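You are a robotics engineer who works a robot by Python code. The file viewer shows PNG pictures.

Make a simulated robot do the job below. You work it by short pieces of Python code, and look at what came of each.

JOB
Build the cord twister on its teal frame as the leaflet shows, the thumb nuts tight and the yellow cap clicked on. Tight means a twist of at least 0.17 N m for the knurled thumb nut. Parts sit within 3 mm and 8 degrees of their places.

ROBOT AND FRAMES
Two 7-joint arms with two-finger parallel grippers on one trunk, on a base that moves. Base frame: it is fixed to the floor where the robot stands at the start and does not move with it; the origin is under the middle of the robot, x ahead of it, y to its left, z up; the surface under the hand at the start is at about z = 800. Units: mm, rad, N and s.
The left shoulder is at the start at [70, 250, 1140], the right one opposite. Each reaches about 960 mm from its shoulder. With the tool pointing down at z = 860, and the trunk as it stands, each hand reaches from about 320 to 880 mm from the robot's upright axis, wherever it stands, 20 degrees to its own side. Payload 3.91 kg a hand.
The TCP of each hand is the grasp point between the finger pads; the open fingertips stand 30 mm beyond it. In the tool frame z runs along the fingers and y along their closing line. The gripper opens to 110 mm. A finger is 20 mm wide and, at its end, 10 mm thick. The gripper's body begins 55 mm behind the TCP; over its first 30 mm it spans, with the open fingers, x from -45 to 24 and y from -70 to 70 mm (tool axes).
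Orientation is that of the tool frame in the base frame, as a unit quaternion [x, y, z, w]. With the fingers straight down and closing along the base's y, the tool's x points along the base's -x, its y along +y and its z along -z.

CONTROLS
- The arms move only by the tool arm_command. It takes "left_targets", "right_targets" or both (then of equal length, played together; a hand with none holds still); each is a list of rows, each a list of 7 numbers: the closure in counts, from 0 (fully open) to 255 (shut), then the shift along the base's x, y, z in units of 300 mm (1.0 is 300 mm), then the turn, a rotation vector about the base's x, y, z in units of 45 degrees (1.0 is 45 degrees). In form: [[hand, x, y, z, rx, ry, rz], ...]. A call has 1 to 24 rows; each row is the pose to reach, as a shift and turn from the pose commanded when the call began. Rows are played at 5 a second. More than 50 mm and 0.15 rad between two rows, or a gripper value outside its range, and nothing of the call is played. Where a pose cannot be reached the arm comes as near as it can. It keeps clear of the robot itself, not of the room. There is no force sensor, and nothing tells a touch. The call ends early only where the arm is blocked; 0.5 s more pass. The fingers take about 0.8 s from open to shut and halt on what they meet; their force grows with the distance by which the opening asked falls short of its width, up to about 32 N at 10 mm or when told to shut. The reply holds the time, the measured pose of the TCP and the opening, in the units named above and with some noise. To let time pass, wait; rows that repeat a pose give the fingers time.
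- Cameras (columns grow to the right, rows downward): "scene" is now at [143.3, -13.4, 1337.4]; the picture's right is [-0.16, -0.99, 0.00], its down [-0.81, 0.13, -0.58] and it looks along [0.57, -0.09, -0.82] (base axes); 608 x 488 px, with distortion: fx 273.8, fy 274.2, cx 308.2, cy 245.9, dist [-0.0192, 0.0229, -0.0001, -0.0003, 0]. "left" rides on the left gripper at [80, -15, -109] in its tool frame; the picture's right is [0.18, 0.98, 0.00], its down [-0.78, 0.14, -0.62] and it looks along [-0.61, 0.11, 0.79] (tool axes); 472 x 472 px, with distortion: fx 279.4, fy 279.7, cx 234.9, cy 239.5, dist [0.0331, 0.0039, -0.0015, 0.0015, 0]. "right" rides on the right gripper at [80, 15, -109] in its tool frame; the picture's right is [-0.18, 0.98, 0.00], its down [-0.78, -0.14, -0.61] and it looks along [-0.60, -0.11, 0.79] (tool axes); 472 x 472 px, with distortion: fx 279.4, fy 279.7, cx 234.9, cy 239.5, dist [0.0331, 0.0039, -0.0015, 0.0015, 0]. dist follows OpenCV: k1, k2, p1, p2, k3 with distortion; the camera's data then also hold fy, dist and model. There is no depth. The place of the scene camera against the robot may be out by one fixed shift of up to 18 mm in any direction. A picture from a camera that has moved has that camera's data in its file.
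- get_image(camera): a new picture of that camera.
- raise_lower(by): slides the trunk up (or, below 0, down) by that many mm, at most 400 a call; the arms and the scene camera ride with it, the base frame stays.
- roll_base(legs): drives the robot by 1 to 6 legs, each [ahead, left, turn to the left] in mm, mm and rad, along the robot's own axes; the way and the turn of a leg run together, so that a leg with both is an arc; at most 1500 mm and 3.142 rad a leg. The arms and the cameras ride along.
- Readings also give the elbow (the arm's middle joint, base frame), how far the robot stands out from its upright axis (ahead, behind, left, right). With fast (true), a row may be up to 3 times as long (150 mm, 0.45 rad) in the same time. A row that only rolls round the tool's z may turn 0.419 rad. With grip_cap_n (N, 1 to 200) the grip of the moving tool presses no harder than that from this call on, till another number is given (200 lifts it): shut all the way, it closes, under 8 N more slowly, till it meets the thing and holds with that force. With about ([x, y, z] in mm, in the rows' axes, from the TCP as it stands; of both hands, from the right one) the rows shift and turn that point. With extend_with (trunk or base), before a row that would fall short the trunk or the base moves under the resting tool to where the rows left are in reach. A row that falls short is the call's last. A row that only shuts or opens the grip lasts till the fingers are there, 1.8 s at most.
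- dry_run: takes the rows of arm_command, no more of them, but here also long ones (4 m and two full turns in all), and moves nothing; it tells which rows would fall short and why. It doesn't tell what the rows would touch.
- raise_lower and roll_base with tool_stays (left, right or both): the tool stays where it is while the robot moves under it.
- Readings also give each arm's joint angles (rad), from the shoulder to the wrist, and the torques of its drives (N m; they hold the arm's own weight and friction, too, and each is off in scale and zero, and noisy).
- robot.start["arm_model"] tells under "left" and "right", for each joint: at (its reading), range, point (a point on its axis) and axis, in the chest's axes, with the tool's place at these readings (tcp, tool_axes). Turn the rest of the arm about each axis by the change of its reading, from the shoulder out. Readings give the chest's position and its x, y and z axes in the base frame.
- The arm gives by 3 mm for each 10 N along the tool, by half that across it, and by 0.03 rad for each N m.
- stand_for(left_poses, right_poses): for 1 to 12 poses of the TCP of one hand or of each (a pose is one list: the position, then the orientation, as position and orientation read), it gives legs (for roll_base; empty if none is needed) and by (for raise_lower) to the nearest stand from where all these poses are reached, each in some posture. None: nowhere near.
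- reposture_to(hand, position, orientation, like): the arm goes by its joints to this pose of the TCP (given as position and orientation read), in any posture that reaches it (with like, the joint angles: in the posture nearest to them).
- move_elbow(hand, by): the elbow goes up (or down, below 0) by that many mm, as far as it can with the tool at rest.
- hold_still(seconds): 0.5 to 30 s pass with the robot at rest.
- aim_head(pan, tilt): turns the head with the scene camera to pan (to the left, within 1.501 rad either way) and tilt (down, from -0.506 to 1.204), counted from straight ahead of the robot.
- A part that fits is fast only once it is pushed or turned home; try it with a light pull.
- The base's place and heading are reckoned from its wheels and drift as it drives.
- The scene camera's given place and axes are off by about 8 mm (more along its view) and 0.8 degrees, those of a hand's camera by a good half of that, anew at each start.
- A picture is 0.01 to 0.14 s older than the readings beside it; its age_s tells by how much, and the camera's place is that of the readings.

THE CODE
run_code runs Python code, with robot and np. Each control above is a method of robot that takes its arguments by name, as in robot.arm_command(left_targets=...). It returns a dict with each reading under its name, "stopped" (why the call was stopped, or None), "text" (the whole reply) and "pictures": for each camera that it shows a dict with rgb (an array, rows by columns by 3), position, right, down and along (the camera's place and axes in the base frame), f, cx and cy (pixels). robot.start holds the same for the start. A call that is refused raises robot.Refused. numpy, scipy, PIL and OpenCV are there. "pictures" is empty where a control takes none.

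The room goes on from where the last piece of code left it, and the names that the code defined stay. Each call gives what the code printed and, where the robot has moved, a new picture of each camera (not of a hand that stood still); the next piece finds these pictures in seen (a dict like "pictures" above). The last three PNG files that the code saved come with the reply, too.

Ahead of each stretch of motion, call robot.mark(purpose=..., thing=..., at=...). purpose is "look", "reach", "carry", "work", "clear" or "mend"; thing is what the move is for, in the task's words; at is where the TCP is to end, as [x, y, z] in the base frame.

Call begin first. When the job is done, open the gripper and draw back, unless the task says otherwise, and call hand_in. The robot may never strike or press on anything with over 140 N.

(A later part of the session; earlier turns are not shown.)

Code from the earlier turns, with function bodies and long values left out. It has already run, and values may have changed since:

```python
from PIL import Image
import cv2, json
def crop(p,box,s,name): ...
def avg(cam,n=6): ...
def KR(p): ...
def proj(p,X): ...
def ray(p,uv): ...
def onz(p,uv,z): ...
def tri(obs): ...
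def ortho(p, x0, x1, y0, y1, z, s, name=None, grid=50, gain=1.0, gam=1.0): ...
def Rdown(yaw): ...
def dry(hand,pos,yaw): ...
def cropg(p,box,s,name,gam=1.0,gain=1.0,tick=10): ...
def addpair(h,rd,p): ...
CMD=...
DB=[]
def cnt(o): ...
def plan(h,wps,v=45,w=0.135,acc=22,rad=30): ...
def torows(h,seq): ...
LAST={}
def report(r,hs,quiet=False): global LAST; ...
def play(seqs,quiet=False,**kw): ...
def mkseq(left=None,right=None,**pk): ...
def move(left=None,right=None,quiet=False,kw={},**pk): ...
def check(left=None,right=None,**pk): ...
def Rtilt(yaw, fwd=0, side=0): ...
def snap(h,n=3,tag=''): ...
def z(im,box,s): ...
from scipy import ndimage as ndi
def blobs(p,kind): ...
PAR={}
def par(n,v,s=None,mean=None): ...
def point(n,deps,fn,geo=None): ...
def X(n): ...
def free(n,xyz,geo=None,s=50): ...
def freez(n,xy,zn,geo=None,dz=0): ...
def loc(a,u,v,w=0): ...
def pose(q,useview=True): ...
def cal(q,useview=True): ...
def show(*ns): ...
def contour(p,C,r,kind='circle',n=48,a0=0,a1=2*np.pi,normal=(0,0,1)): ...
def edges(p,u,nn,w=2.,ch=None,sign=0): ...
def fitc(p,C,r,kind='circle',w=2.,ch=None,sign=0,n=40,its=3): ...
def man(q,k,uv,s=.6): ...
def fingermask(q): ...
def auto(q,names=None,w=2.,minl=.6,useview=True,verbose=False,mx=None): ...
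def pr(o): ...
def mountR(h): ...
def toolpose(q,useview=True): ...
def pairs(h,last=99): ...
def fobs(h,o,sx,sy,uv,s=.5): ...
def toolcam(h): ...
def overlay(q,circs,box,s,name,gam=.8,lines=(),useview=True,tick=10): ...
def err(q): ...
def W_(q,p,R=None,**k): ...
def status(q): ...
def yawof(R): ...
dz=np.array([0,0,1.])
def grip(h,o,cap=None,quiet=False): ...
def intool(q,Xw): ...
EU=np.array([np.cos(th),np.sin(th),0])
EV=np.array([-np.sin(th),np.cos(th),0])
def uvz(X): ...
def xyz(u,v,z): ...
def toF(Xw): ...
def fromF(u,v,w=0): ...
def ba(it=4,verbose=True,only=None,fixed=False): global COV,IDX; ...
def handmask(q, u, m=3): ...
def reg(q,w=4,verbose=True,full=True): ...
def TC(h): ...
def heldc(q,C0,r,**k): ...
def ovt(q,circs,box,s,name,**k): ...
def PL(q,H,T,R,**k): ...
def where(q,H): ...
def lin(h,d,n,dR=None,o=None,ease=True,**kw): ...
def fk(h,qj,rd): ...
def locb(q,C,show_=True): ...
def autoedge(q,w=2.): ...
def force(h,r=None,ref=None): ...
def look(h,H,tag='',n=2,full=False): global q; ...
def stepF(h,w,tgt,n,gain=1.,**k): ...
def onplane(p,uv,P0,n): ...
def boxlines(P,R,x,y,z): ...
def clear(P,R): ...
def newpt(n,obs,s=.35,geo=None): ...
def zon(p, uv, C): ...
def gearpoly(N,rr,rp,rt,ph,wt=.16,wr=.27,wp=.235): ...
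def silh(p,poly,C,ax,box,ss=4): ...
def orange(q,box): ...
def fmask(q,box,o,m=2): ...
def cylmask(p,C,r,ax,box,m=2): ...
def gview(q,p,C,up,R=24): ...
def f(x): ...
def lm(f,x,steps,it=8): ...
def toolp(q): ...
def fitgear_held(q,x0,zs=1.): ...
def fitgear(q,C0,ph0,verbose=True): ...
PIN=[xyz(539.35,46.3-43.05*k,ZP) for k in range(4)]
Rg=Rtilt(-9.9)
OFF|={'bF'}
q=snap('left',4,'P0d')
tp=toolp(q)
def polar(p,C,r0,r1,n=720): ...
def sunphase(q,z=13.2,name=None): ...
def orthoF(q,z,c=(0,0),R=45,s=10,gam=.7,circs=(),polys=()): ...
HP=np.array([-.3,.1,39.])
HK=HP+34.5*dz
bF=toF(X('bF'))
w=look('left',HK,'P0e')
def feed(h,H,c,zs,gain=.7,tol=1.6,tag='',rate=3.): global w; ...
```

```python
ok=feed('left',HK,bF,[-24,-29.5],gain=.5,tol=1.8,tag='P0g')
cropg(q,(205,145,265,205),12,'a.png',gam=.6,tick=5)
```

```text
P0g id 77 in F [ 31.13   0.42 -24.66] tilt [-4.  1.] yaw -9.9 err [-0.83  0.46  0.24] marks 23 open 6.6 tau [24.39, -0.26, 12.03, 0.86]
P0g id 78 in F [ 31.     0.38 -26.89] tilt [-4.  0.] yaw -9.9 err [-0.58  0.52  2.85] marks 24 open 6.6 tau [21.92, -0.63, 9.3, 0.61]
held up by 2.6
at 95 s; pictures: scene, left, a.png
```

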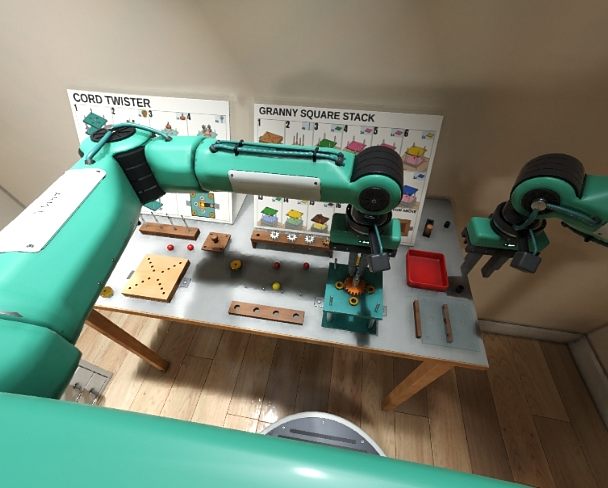

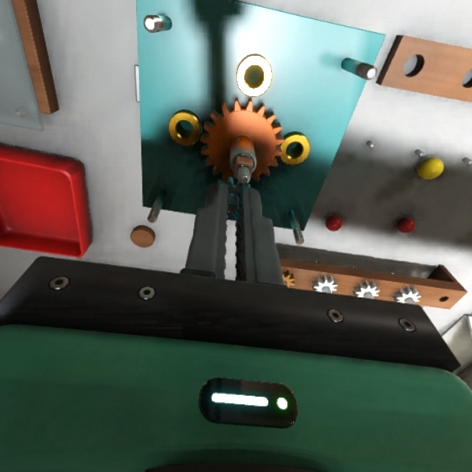

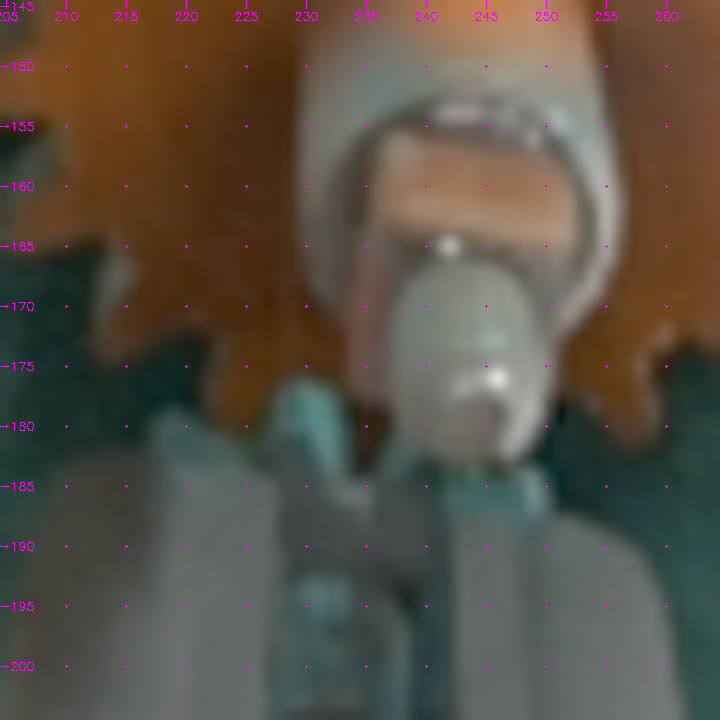

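```python
robot.mark(purpose='clear',thing='pinion',at=[393,-264,960])
r=lin('left',[0,0,2],1,quiet=True);r=grip('left',18,quiet=True)
w=look('left',HK,'P0r',3);qA=q
cropg(q,(200,160,270,230),10,'a.png',gam=.5,tick=5)
eL=np.array([-1.6,.4,.8])
robot.mark(purpose='reach',thing='pinion',at=(PIN[1]+[0,0,33]).round().tolist())
r=move(left=[dict(p=CMD['left'][0]+[0,0,50],r=22),dict(p=PIN[1]+[0,0,105],r=45),dict(p=PIN[1]+[0,0,48]-eL,r=0),dict(p=PIN[1]+[0,0,33]-eL,v=7)])
q=snap('left',3,'P1b');reg(q,3,full=False);status(q);print(intool(q,PIN[1]))
tp=toolp(q);u,x,inl=fitc(tp,[0,0,23.5],2.9,w=3.5);print(u,x,inl,onz(tp,u,23.5))
circ=[(PIN[1],12),(PIN[1]-7*dz,12),(PIN[1]+9*dz,3)]
overlay(q,circ,(200,160,265,230),11,'b.png',gam=.6,tick=5)
S6=snap('scene',3);cropg(S6,(325,250,395,315),12,'c.png',gam=.8,tick=5)
```

```text
P0r id 79 in F [ 30.83   0.29 -27.89] tilt [-5.  3.] yaw -9.9 err [-0.66  0.27 -0.15] marks 23 open 18.7 tau [24.34, 0.31, 12.2, 1.1]
left t=99.0 cmd [533.63 -89.   877.9 ] err [-0.13  1.4   1.2 ] rot(mrad) [2. 4. 1.] open 18.7 
  q [1.401, 0.714, -1.529, 1.829, 1.431, -1.539, 1.1] tau [25.22, 0.8, 12.33, 1.27, -0.13, -0.21, 0.0] chest [-46.8, -173.2, 1138.7]
['rb3', 'rb4'] edges 0 v [ 0.66  1.06 -0.39 -0.45  0.1   0.14]
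id 80 TCP [532.88 -87.44 878.7 ] z-axis [   -5.2     0.9 -1000. ] yaw -9.96 | err [-0.75  1.56  0.8 ] [ 0.9  5.2 -1.1] rd-err [ 0.62 -0.16  0.4 ]
[ 0.46 -1.29 33.  ]
[232.06 206.72] [ 0.51  0.23 -0.42] 0.65 [-0.09  0.3  23.5 ]
at 99 s; pictures: scene, left, a.png, b.png, c.png
```

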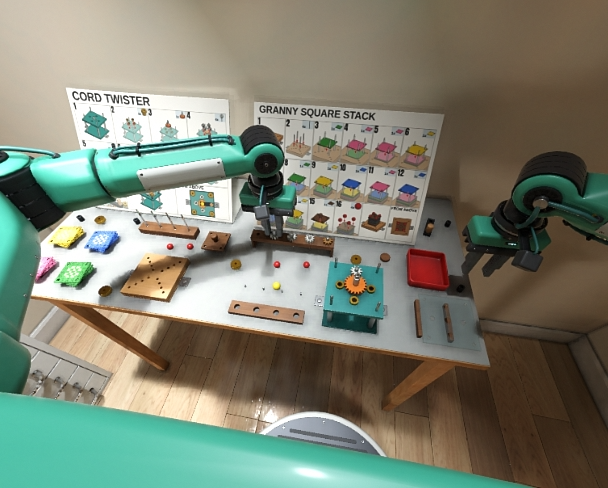

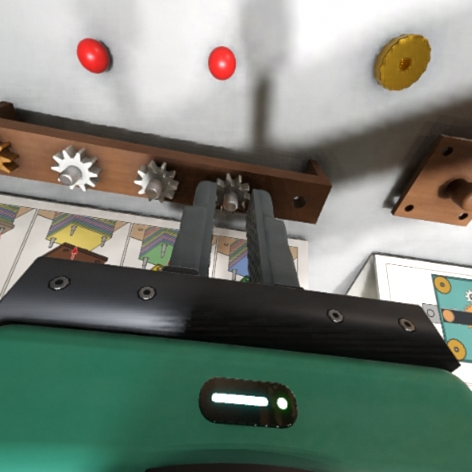

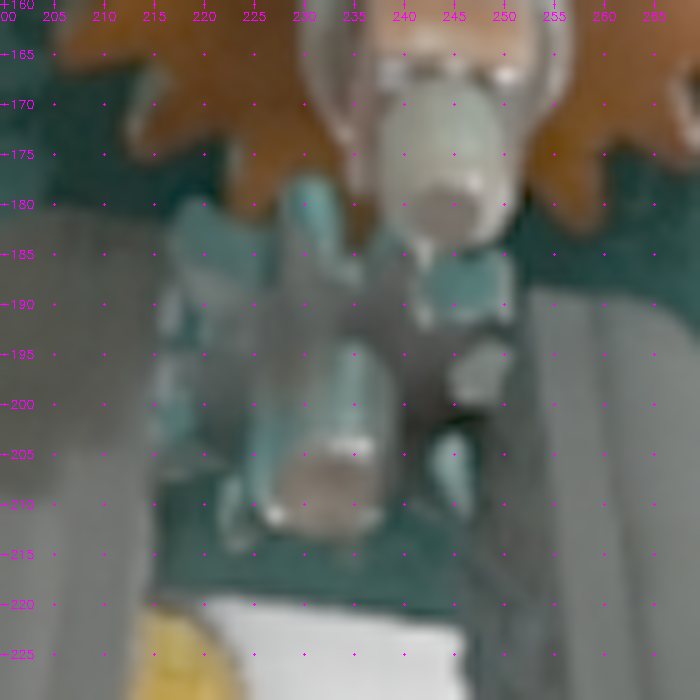

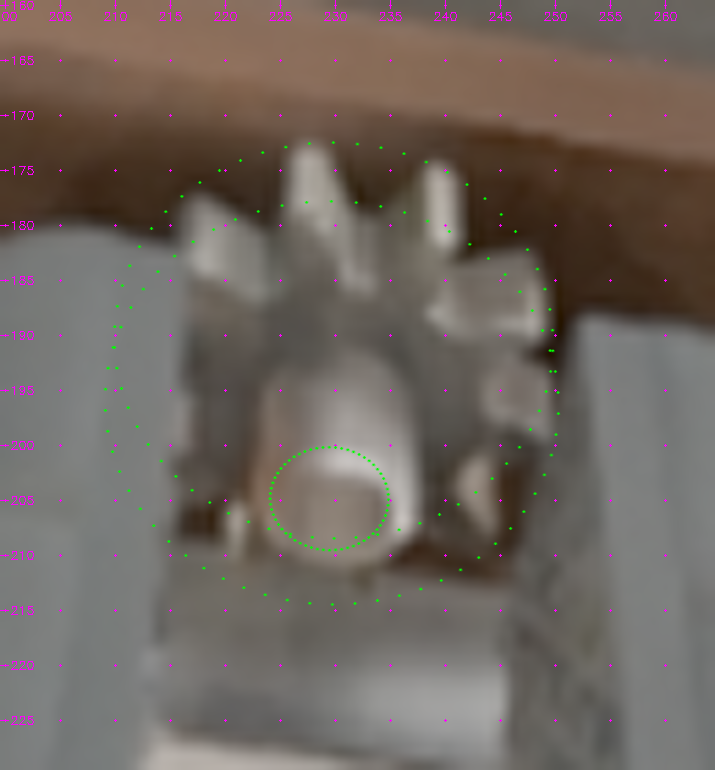

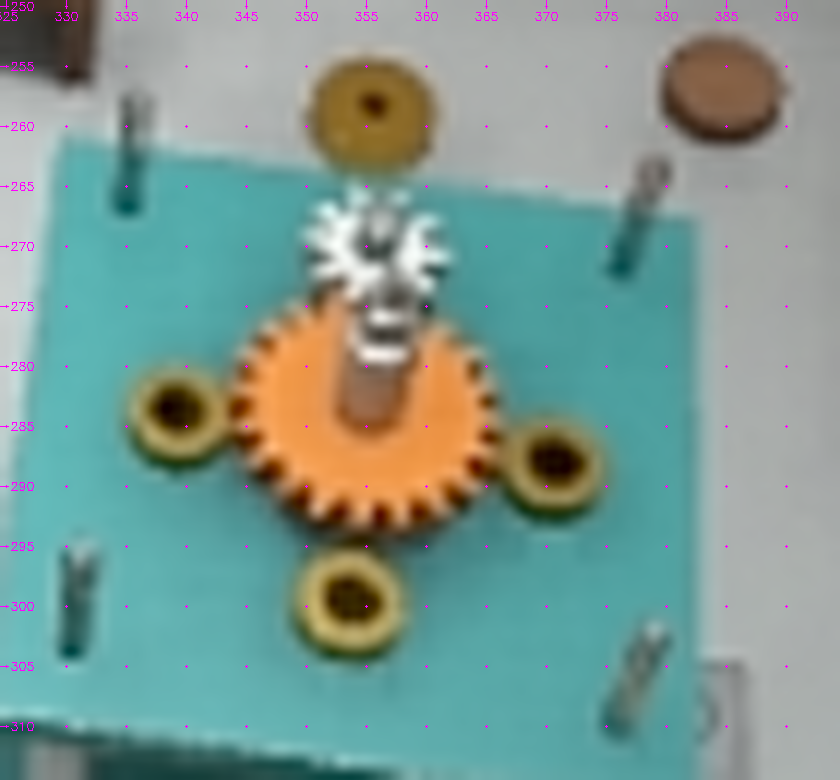

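```python
r=lin('left',[-0.4,-0.8,-0.3],1,o=14,quiet=True);r=grip('left',0)
q=snap('left',3,'P1g');reg(q,3,full=False);print(intool(q,PIN[1]));q1g=q
Rk=Rtilt(-9.9-54);bL=toF(X('bL'))
HK=np.array([-.2,.1,74.5])
T=fromF(bL[0],bL[1],11)-Rk.apply(HK)-eL;print(T)
robot.mark(purpose='carry',thing='pinion',at=[369,-230,922])
wl=[dict(p=CMD['left'][0]+[0,0,45],v=15,r=0),dict(p=CMD['left'][0]+[-15,-5,140],r=45,R=Rtilt(-20)),dict(p=T+[0,0,52],R=Rk,r=20),dict(p=T+[0,0,10],r=0),dict(p=T,v=6)]
r=check(left=wl)
if 'every row' in r['text'] and 5.5<LAST['left_opening']<8:
    r=move(left=wl)
    OFF|={'bL'}
    w=look('left',HK,'P1d',3);print(sunphase(q))
    overlay(q,[(X('bL'),4.4),(where(q,HK),3.5),(where(q,HK-34.5*dz),12),(where(q,HK-41.5*dz),12)],(200,145,270,215),12,'a.png',gam=.6,tick=5)
```

```text
left t=100.1 cmd [533.23 -89.8  877.6 ] err [-0.13  0.4   2.8 ] rot(mrad) [ 4. -2.  1.] open 6.3 
  q [1.403, 0.712, -1.529, 1.834, 1.424, -1.539, 1.105] tau [24.73, 1.38, 12.04, 1.18, 0.06, -0.15, -0.08] chest [-46.9, -173.3, 1138.7]
['rb3', 'rb4'] edges 0 v [-0.75 -0.45 -0.87  0.56 -0.26 -0.78]
[-0.04  0.22 33.94]
[ 370.05 -230.13  960.68]
15 rows: every row is in reach
left t=103.6 cmd [ 370.05 -230.13  960.68] err [-1.65  0.43  1.12] rot(mrad) [-1. -2.  1.] open 6.3 
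  q [1.518, 0.374, -1.482, 2.079, 1.559, -1.656, 0.745] tau [23.25, 0.31, 11.36, 0.4, -0.15, -0.14, -0.01] chest [-48.5, -173.7, 1139.7]
P1d id 83 in F [ 0.85 30.66 11.08] tilt [1. 2.] yaw -63.9 err [-0.53  1.28  0.88] marks 11 open 6.3 tau [23.25, 0.31, 11.36, 0.4]
[(0, 0.0, 0.0, 0), (45, 0.0, 0.0, 0), (90, 1.1, 2.5, 38), (135, -2.3, 5.0, 73), (180, -2.2, 4.0, 73), (225, 1.2, 11.1, 73), (270, 2.8, 15.5, 70), (315, 0.0, 0.0, 0)]
at 104 s; pictures: scene, left, a.png
```

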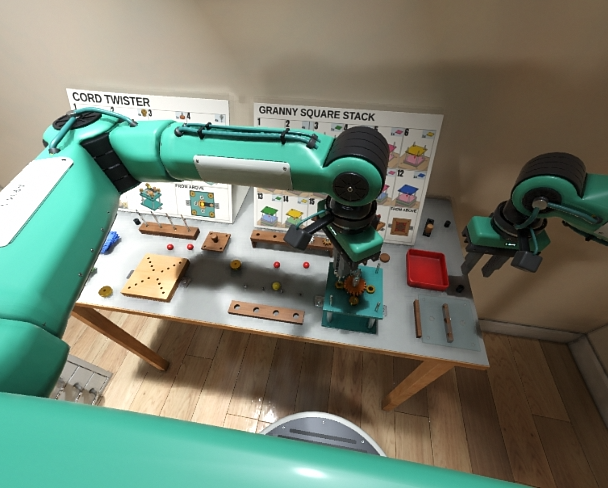

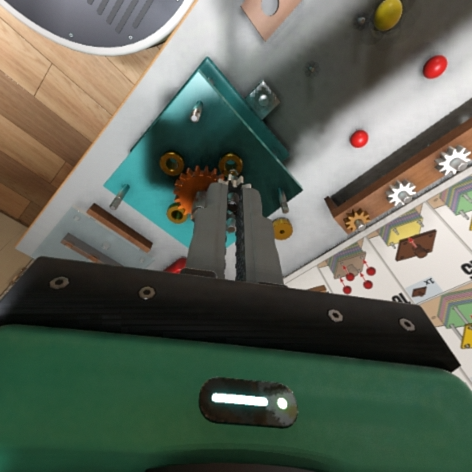

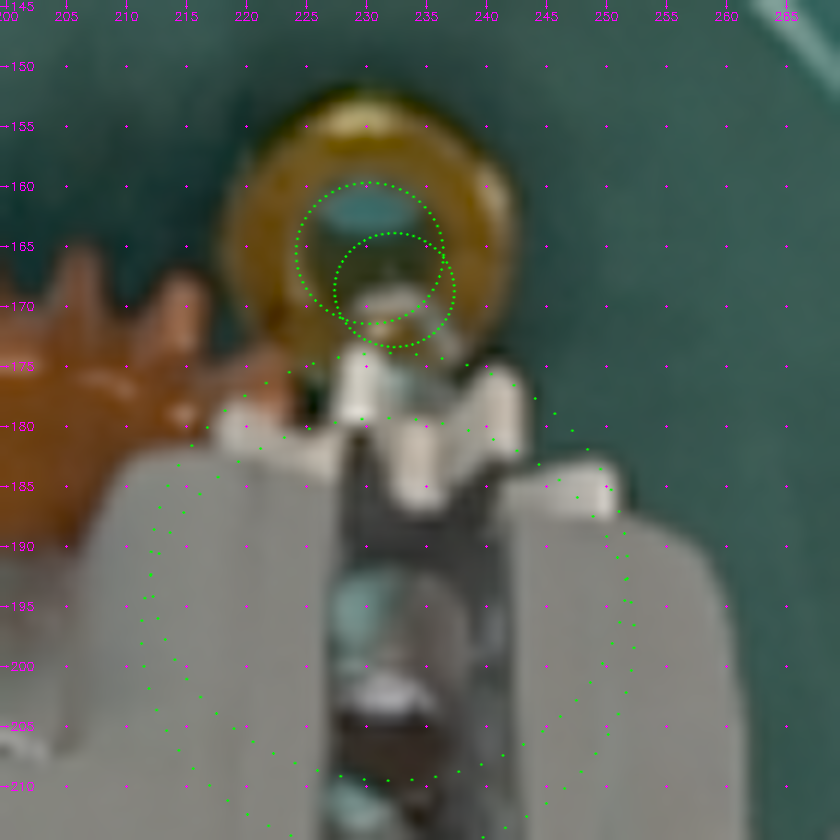

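```python
ok=feed('left',HK,bL,[7,-2,-12,-24,-30],gain=.75,tol=1.7,tag='P1',rate=3.5)
cropg(q,(190,145,270,215),10,'a.png',gam=.6,tick=5)
```

```text
P1 id 84 in F [-0.57 29.85  6.77] tilt [2. 1.] yaw -63.9 err [-1.31  1.52  0.66] marks 11 open 6.3 tau [23.41, 0.34, 11.65, 0.31]
P1 id 85 in F [-0.35 30.23 -1.65] tilt [-1.  2.] yaw -63.9 err [-1.06  2.11  1.  ] marks 10 open 6.3 tau [23.76, 0.3, 11.64, 0.17]
P1 id 86 in F [  0.18  28.6  -11.08] tilt [2. 2.] yaw -63.9 err [-1.17  1.    1.93] marks 10 open 6.3 tau [23.32, -0.23, 11.5, 0.4]
P1 id 87 in F [ -0.64  28.83 -20.59] tilt [ 4. -2.] yaw -63.9 err [-1.96  0.96  5.34] marks 9 open 6.3 tau [18.31, 0.23, 6.09, -0.42]
held up by 3.4
at 107 s; pictures: scene, left, a.png
```

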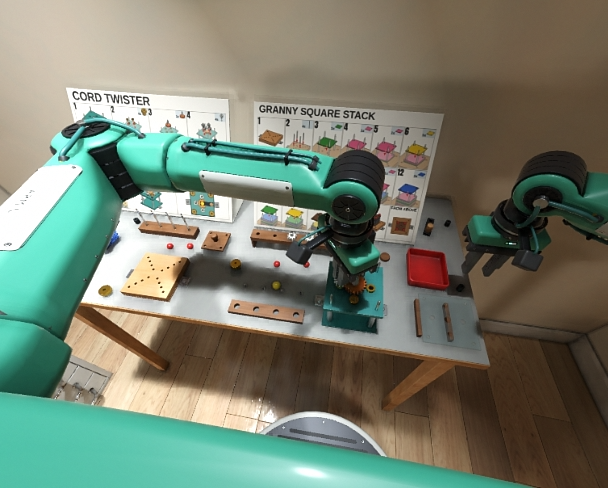

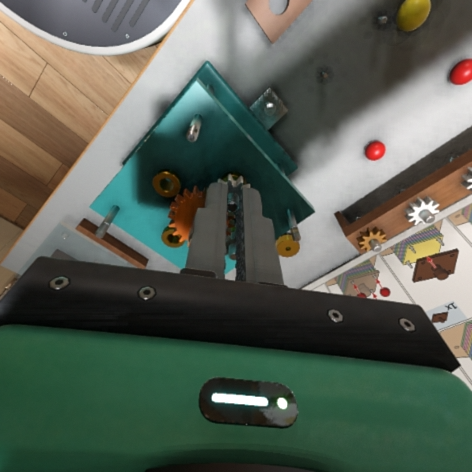

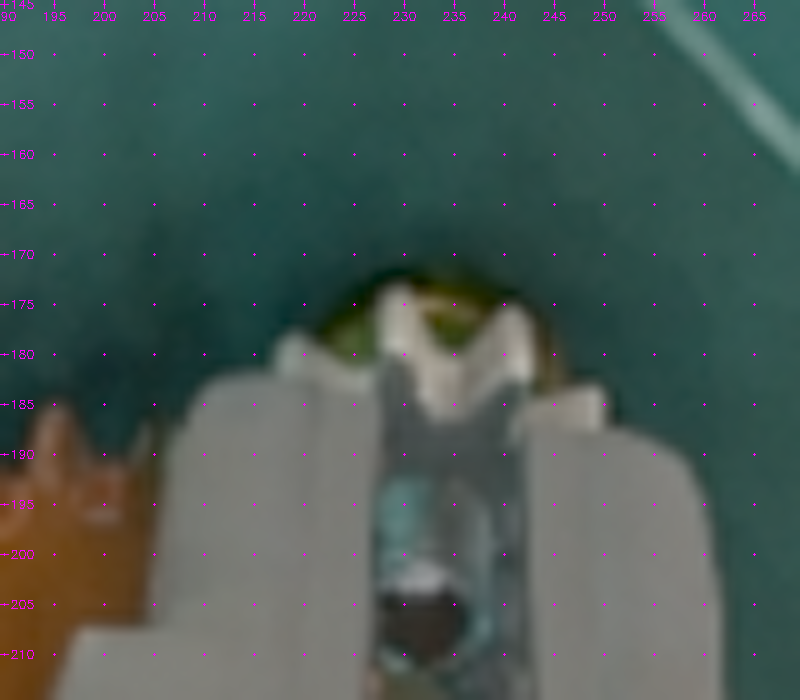

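```python
robot.mark(purpose='work',thing='pinion',at=[369,-230,922])
r=lin('left',0.2*EU+0.5*EV+[0,0,3.0],1,quiet=True)
r=lin('left',0.2*EU+0.9*EV+[0,0,-.5],2,quiet=True,ease=False);w=look('left',HK,'P1')
print(sunphase(q))
```

```text
P1 id 88 in F [ -0.13  29.55 -20.22] tilt [ 0. -3.] yaw -63.9 err [-1.71  0.37  3.21] marks 10 open 6.3 tau [20.58, 1.43, 8.56, -0.68]
[(0, 0.0, 0.0, 0), (45, 0.0, 0.0, 0), (90, 0.0, 0.0, 0), (135, -3.0, 3.0, 42), (180, -3.9, 3.8, 73), (225, 4.2, 9.7, 73), (270, 5.7, 10.2, 55), (315, 0.0, 0.0, 0)]
at 108 s; pictures: scene
```

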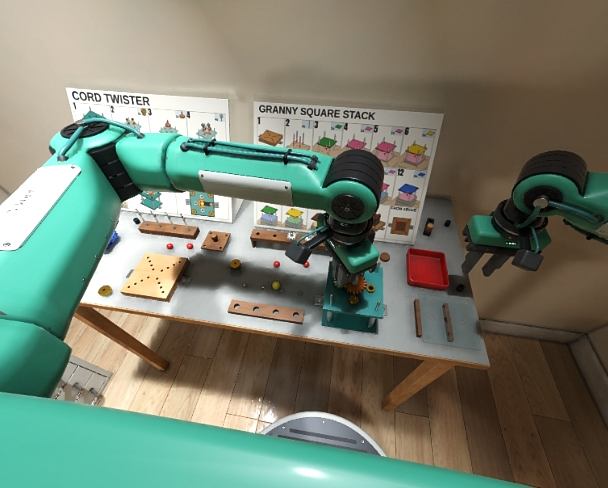

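```python
def pinpoly(c,ph): return gearpoly(10,7.5,10,12,np.radians(ph),wt=.16,wr=.24,wp=.17)+[c[0],c[1],0]
ims=[]
for i in (83,86,88):
    ims.append(orthoF(DB[i],13.6,c=(0,8),R=36,s=7,gam=.55,polys=[gearpoly(20,17.5,20,22,0),pinpoly((0,30),-54)]))
Image.fromarray(np.hstack(ims)).save('a.png')
S6=snap('scene',4);cropg(S6,(325,255,385,310),16,'b.png',gam=.7,tick=5)
```

```text
at 108 s; pictures: a.png, b.png
```

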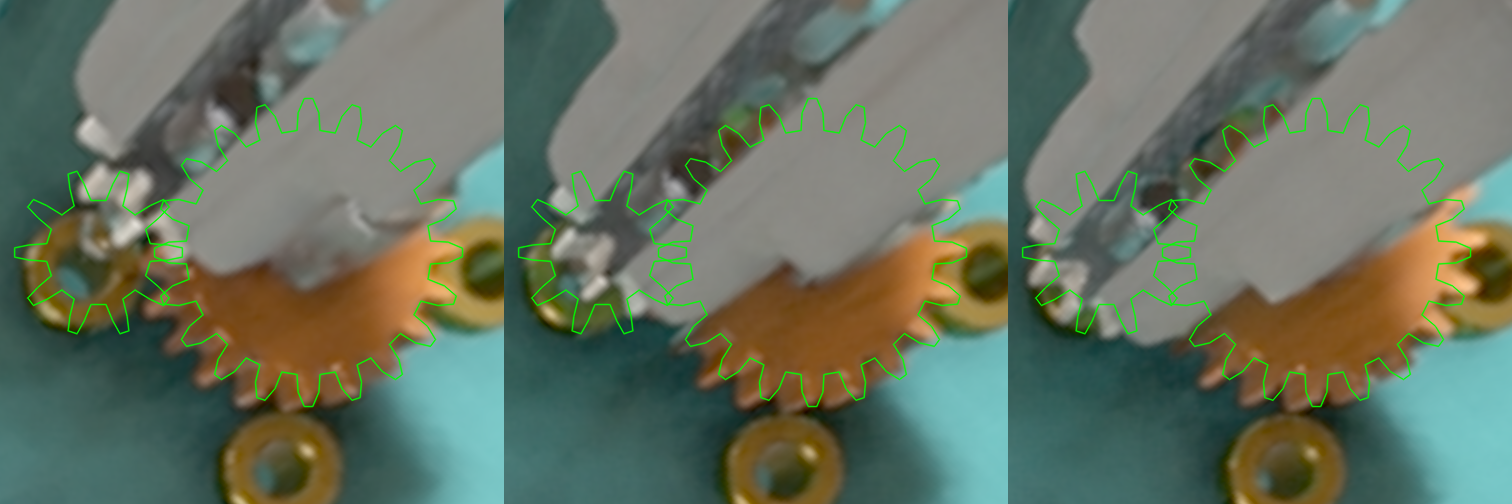

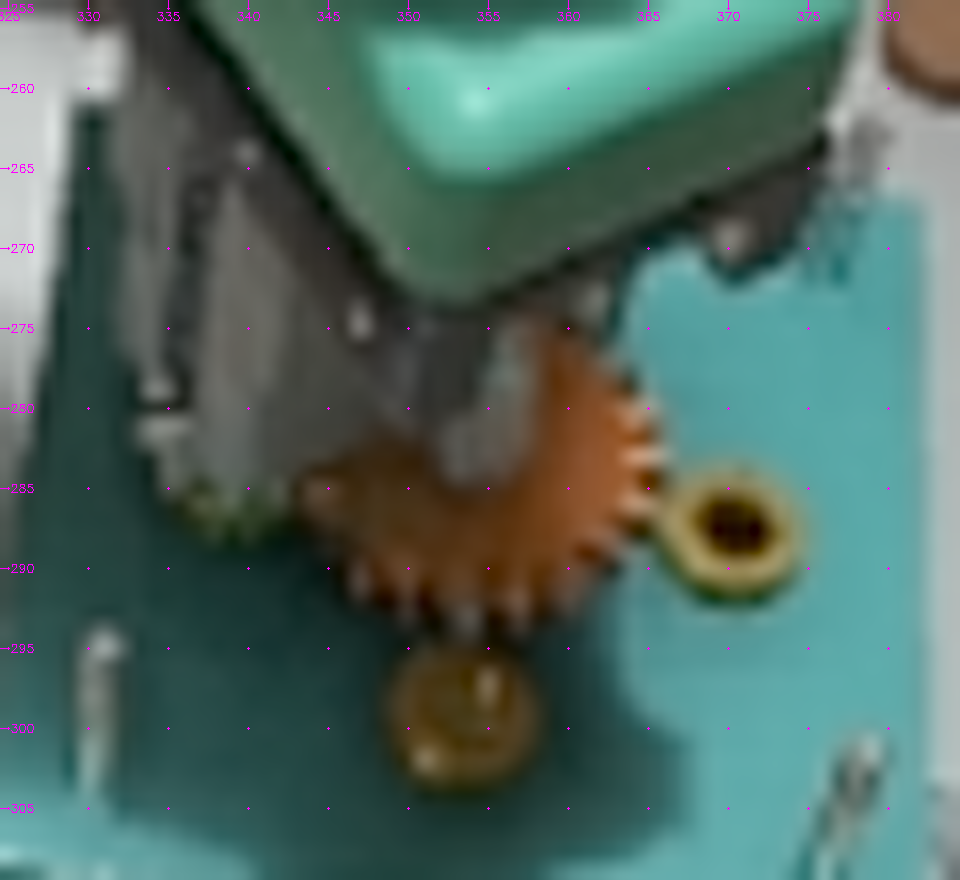

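```python
r=lin('left',0.6*EV+[0,0,3.4],2,quiet=True);w=look('left',HK,'P1');qa=q
stepF('left',w,[0,30.8,-22],2,gain=.9);w=look('left',HK,'P1')
Image.fromarray(np.hstack([orthoF(a,13.6,c=(0,8),R=36,s=9,gam=.55,polys=[gearpoly(20,17.5,20,22,0),pinpoly((0,30),0)]) for a in (qa,q)])).save('a.png')
```

```text
P1 id 90 in F [  0.76  31.51 -20.14] tilt [-0. -0.] yaw -63.8 err [-0.54  1.35 -0.11] marks 11 open 6.3 tau [24.13, -0.01, 11.32, 0.3]
P1 id 91 in F [  0.57  31.59 -20.42] tilt [0. 2.] yaw -63.9 err [0.02 1.83 1.47] marks 11 open 6.3 tau [23.46, -0.2, 11.35, 0.63]
at 110 s; pictures: scene, a.png
```

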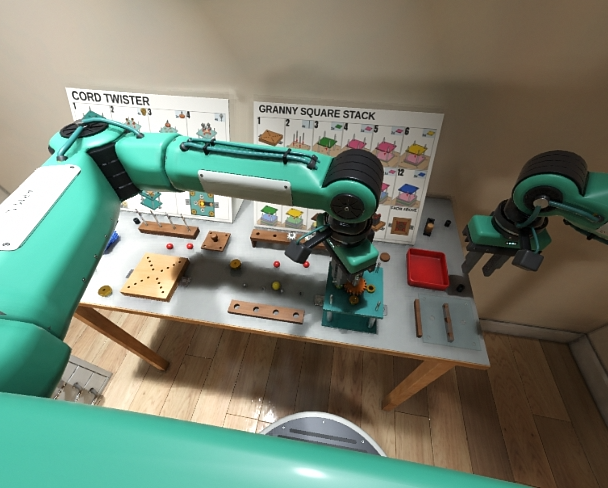

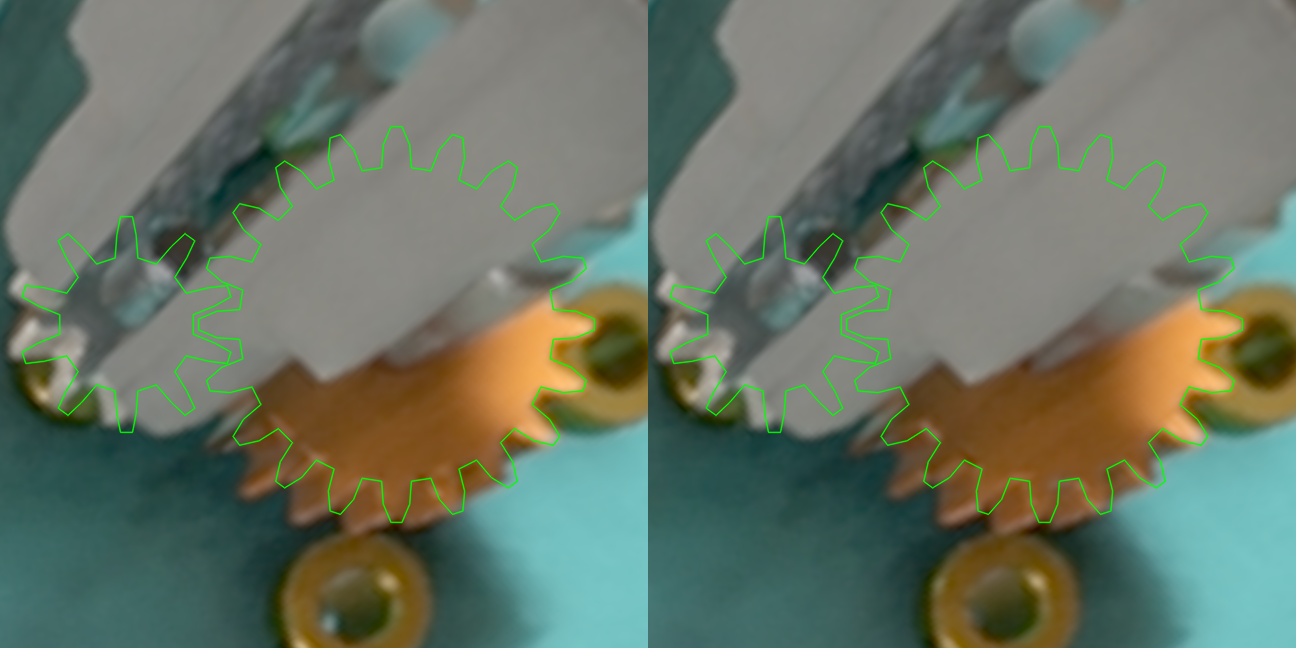

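```python
ok=feed('left',HK,[0.2,30.8],[-23.5,-29.3],gain=.6,tol=1.6,tag='P1',rate=2.5)
Image.fromarray(np.hstack([orthoF(a,13.6,c=(0,8),R=36,s=9,gam=.55,polys=[gearpoly(20,17.5,20,22,0),pinpoly((0,30),0)]) for a in (DB[-2],q)])).save('a.png')
```

```text
P1 id 92 in F [ -0.13  30.48 -23.88] tilt [1. 2.] yaw -63.9 err [-0.64  1.23  1.09] marks 10 open 6.3 tau [23.57, -0.2, 11.52, 0.2]
P1 id 93 in F [ -0.02  30.55 -27.35] tilt [1. 0.] yaw -63.8 err [-0.75  1.29  3.04] marks 10 open 6.3 tau [20.86, 0.78, 8.25, 0.04]
held up by 2.0
at 111 s; pictures: scene, left, a.png
```

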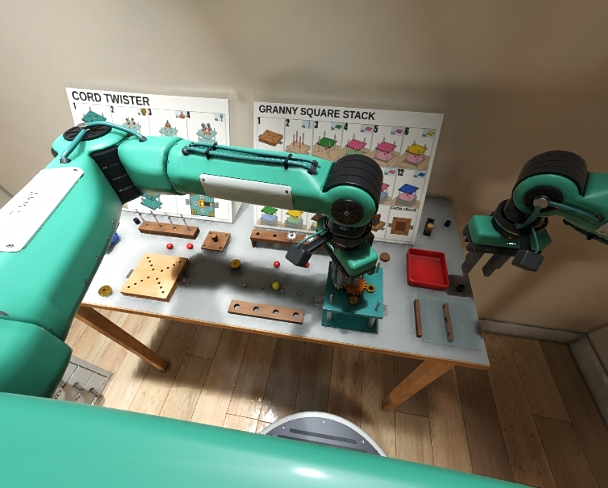

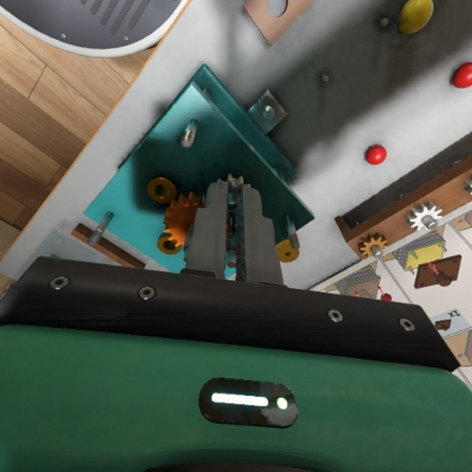

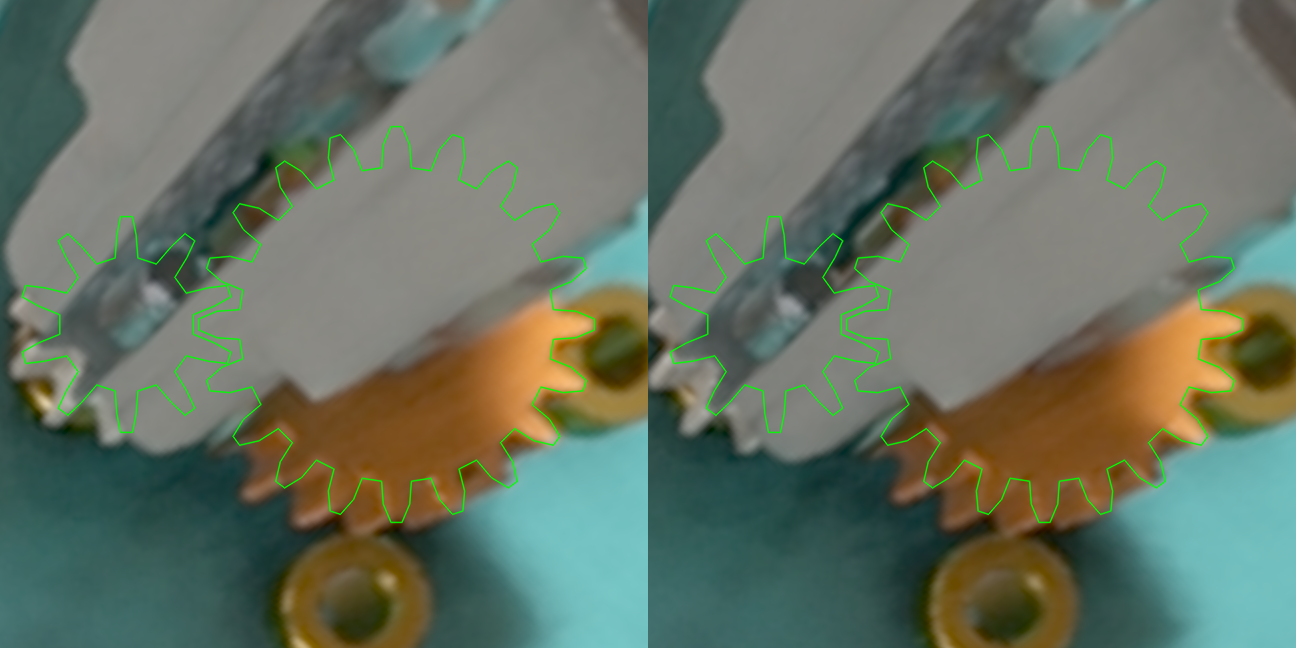

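```python
def fetchpin(k):
    global q
    robot.mark(purpose='reach',thing='pinion',at=(PIN[k]+[0,0,33]).round().tolist())
    eP=np.array([-1.,.9,1.])
    r=move(left=[dict(p=CMD['left'][0]+[0,0,52],r=18),dict(p=PIN[k]+[0,0,115],r=45,R=Rg),dict(p=PIN[k]+[0,0,48]-eP,r=0),dict(p=PIN[k]+[0,0,33]-eP,v=7)],quiet=True)
    q=snap('left',3,'P%db'%k);reg(q,3,full=False);status(q);print(intool(q,PIN[k]),LAST['left_joint torques'])
    circ=[(PIN[k],12),(PIN[k]-7*dz,12),(PIN[k]+9.5*dz,3)]
    overlay(q,circ,(200,160,265,230),10,'b.png',gam=.6,tick=5)
robot.mark(purpose='clear',thing='pinion',at=[369,-230,975])
r=lin('left',[0,0,2],1,quiet=True);r=grip('left',18,quiet=True)
fetchpin(2)
S6=snap('scene',3);cropg(S6,(325,250,395,315),10,'c.png',gam=.8,tick=5)
```

```text
['rb3', 'rb4'] edges 0 v [-0.3  -0.27 -0.83  0.42 -0.45  0.39]
id 94 TCP [ 523.66 -129.64  877.57] z-axis [   -6.     2. -1000.] yaw -10.01 | err [-2.04  2.28 -0.13] [ 2.   6.  -1.9] rd-err [ 0.14 -0.06  0.73]
[-1.47 -1.2  31.86] [26.19, 0.55, 12.59, 1.49, -0.11, -0.18, -0.06]
at 115 s; pictures: scene, left, b.png, c.png
```

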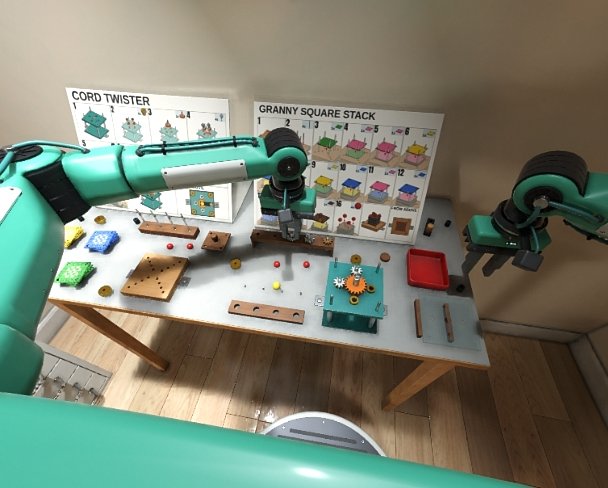

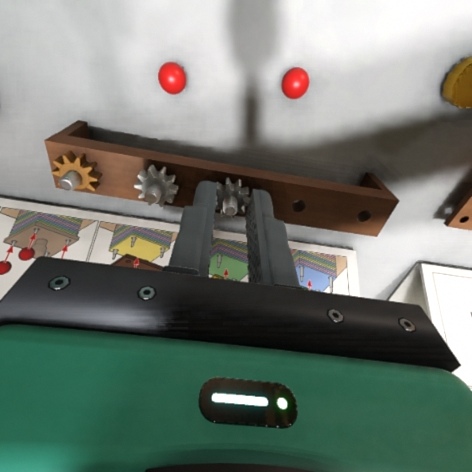

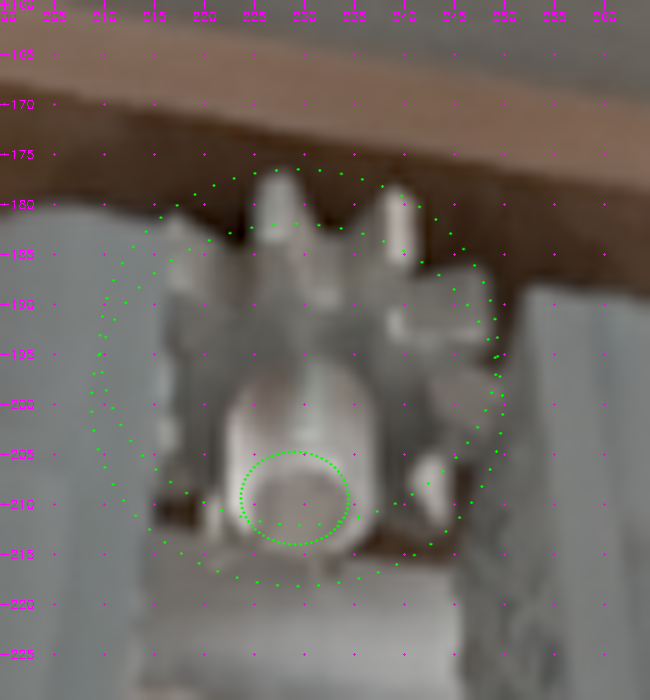

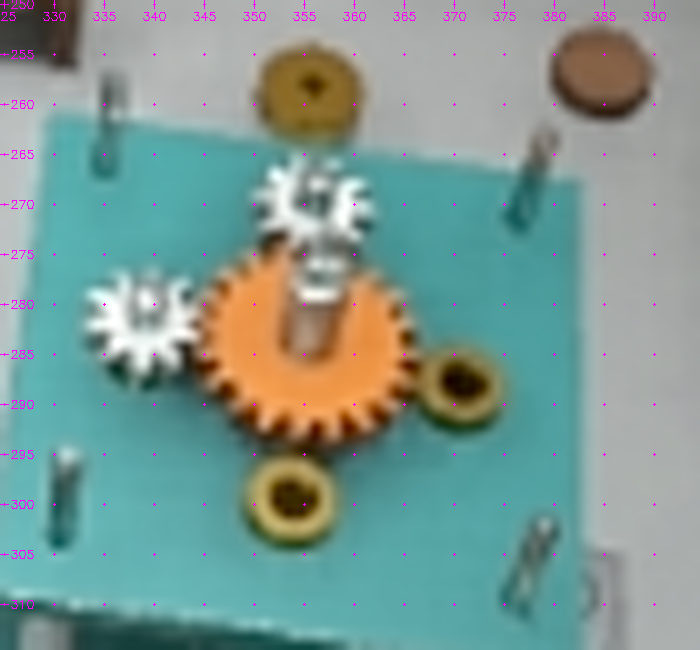

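```python
r=lin('left',[1.0,-1.2,0.3],1,o=14,quiet=True);r=grip('left',0)
q=snap('left',3,'P2g');reg(q,3,full=False);print(intool(q,PIN[2]));q2g=q
Rk=Rtilt(-9.9+54);bR=toF(X('bR'))
HK=np.array([-.5,.1,74.])
T=fromF(bR[0],bR[1],11)-Rk.apply(HK)-[-1.2,.3,1];print(T)
robot.mark(purpose='carry',thing='pinion',at=[358,-289,922])
wl=[dict(p=CMD['left'][0]+[0,0,45],v=15,r=0),dict(p=CMD['left'][0]+[-15,-10,150],r=45,R=Rtilt(0)),dict(p=T+[0,0,68],R=Rk,r=18),dict(p=T+[0,0,10],r=0),dict(p=T,v=6)]
r=check(left=wl)
if 'every row' in r['text'] and 5.5<LAST['left_opening']<8:
    r=move(left=wl)
    OFF|={'bR'}
    w=look('left',HK,'P2d',3)
    a=overlay(q,[(X('bR'),4.4),(where(q,HK),3.5),(where(q,HK-34.5*dz),12),(where(q,HK-41.5*dz),12)],(200,145,272,217),9,None,gam=.6,tick=5)
    b=orthoF(q,13.6,c=(0,-8),R=36,s=9,gam=.55,polys=[gearpoly(20,17.5,20,22,0),pinpoly((0,30),0)])
    Image.fromarray(np.hstack([a,b])).save('a.png')
```

```text
left t=116.6 cmd [ 526.71 -133.12  878.  ] err [-1.01  1.12  0.6 ] rot(mrad) [ 5.  6. -1.] open 6.6 
  q [1.415, 0.613, -1.548, 1.798, 1.435, -1.539, 1.169] tau [25.84, -0.13, 12.06, 1.18, -0.03, -0.04, -0.05] chest [-48.6, -171.6, 1137.8]
['rb3', 'rb4'] edges 0 v [ 0.33 -0.38 -0.73  0.45 -0.03  0.52]
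[ 0.68  0.45 32.61]
[ 359.25 -289.87  959.98]
16 rows: every row is in reach
left t=120.2 cmd [ 359.25 -289.87  959.98] err [-2.85  2.27  1.42] rot(mrad) [ 0.  0. -1.] open 6.6 
  q [1.573, 0.22, -1.534, 1.972, 1.581, -1.602, 2.677] tau [23.93, 0.42, 12.11, 0.02, -0.09, -0.1, -0.07] chest [-47.4, -172.8, 1138.6]
P2d id 97 in F [ -0.97 -28.99  10.08] tilt [ 1. -3.] yaw 44.0 err [-1.81  2.32  0.08] marks 15 open 6.6 tau [23.93, 0.42, 12.11, 0.02]
at 120 s; pictures: scene, left, a.png
```

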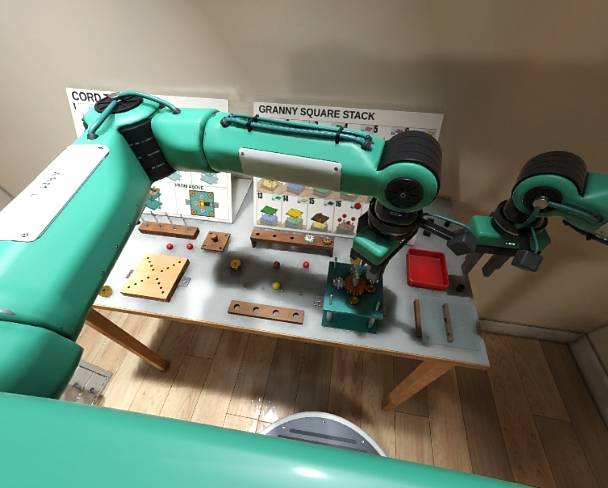

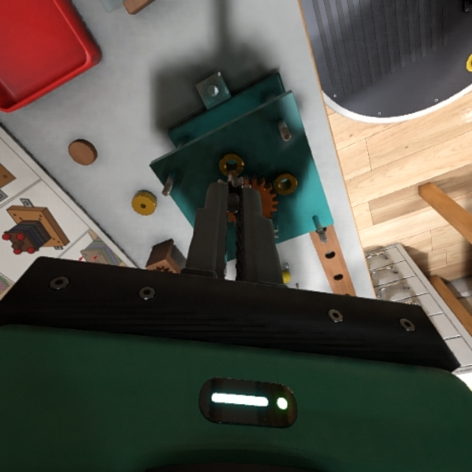

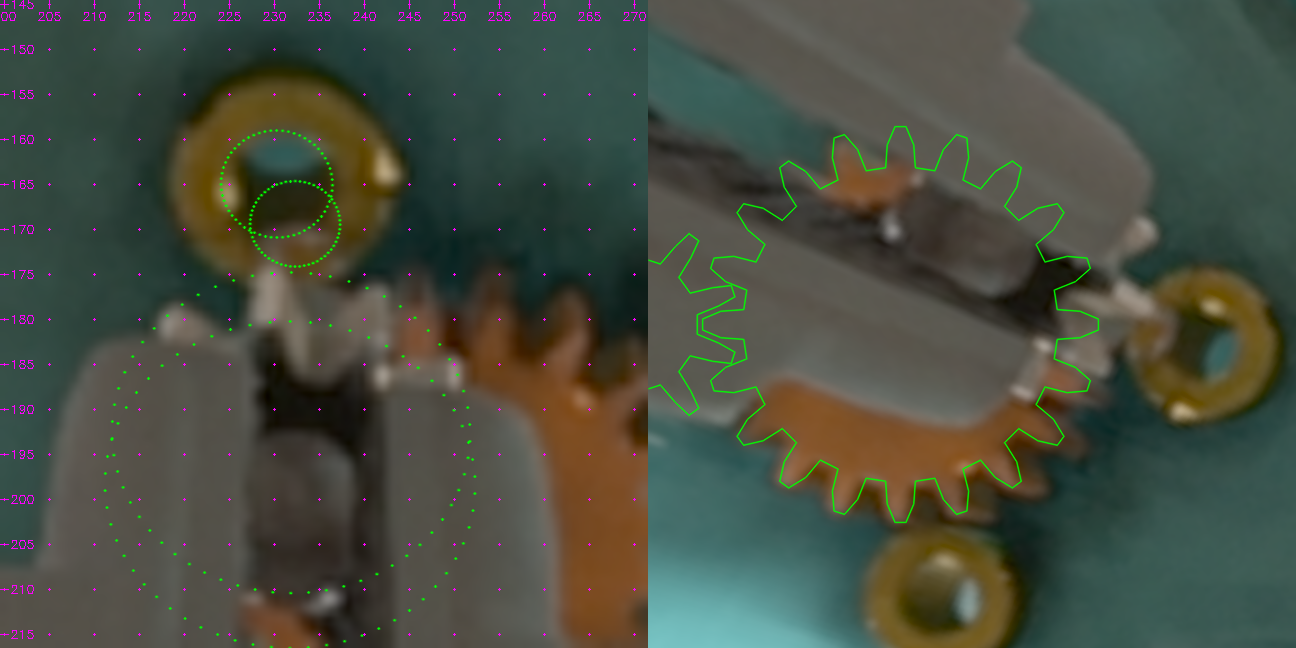

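```python
HK=np.array([-.2,.1,74.])
w=toF(where(q,HK))
ok=feed('left',HK,[-.1,-30.7],[6.5],gain=.5,tol=1.7,tag='P2',rate=3.5)
ok=ok and feed('left',HK,[-.1,-30.8],[-4,-17.5],gain=.75,tol=1.7,tag='P2',rate=4)
if ok and w[1]<-30.1 and abs(w[0])<.8: ok=feed('left',HK,[-.1,-30.8],[-22.5,-29],gain=.6,tol=1.5,tag='P2',rate=2.5)
Image.fromarray(orthoF(q,13.6,c=(0,-8),R=36,s=9,gam=.55,polys=[gearpoly(20,17.5,20,22,0)])).save('a.png')
```

```text
P2 id 98 in F [  0.16 -30.93   7.51] tilt [ 1. -2.] yaw 43.9 err [-1.18  1.15  1.09] marks 14 open 6.6 tau [24.38, -0.17, 12.15, -0.22]
P2 id 99 in F [ -0.22 -30.77  -4.82] tilt [ 2. -1.] yaw 44.0 err [-1.42  1.21  0.27] marks 13 open 6.6 tau [24.27, -0.15, 12.38, 0.31]
P2 id 100 in F [  0.41 -30.03 -17.15] tilt [ 1. -0.] yaw 43.9 err [-0.69  1.8   0.62] marks 14 open 6.6 tau [24.4, 0.1, 12.29, 0.68]
at 123 s; pictures: scene, left, a.png
```

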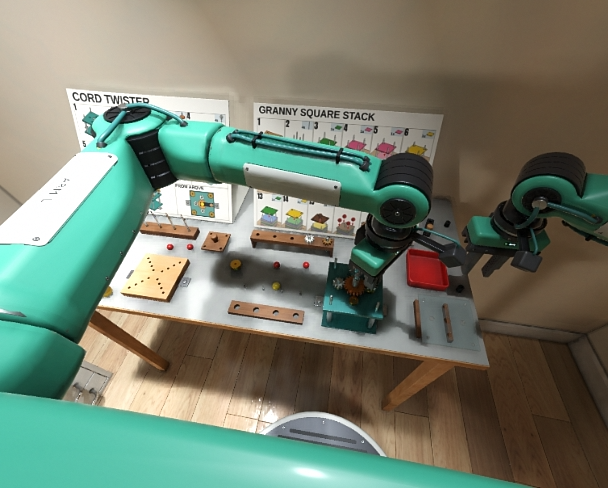

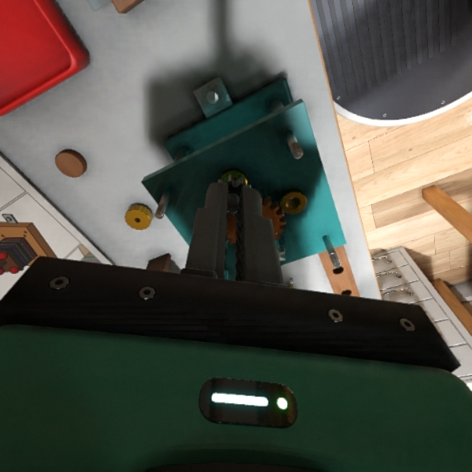

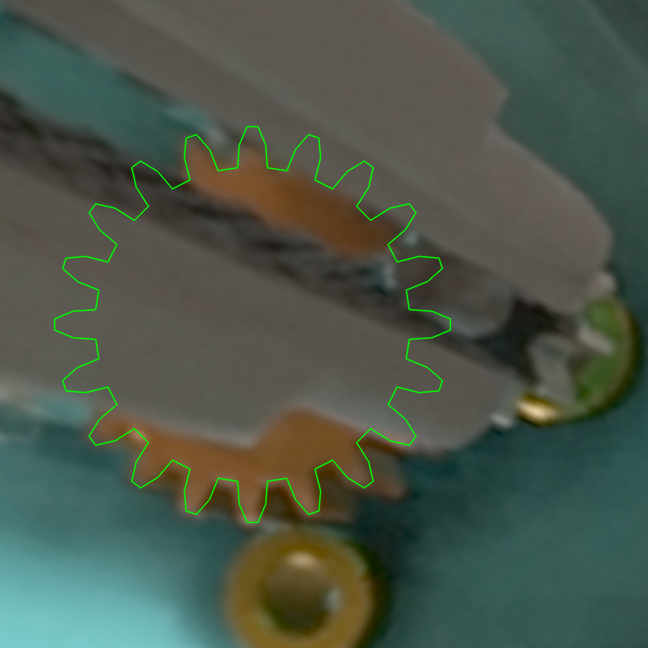

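```python
ok=feed('left',HK,[-.1,-30.9],[-22.5],gain=.8,tol=1.3,tag='P2',rate=2.2)
ok=ok and feed('left',HK,[-.1,-30.7],[-29],gain=.5,tol=1.5,tag='P2',rate=2.5)
Image.fromarray(orthoF(q,13.6,c=(0,-8),R=36,s=7,gam=.55,polys=[gearpoly(20,17.5,20,22,0)])).save('a.png')
```

```text
P2 id 101 in F [  0.28 -30.54 -22.69] tilt [3. 4.] yaw 44.1 err [-0.52  1.62  0.42] marks 14 open 6.6 tau [23.84, -1.24, 12.41, -0.15]
P2 id 102 in F [ -0.35 -30.36 -28.09] tilt [5. 0.] yaw 44.1 err [-1.08  2.22  1.34] marks 14 open 6.6 tau [22.85, -0.66, 11.67, 1.18]
at 125 s; pictures: scene, left, a.png
```

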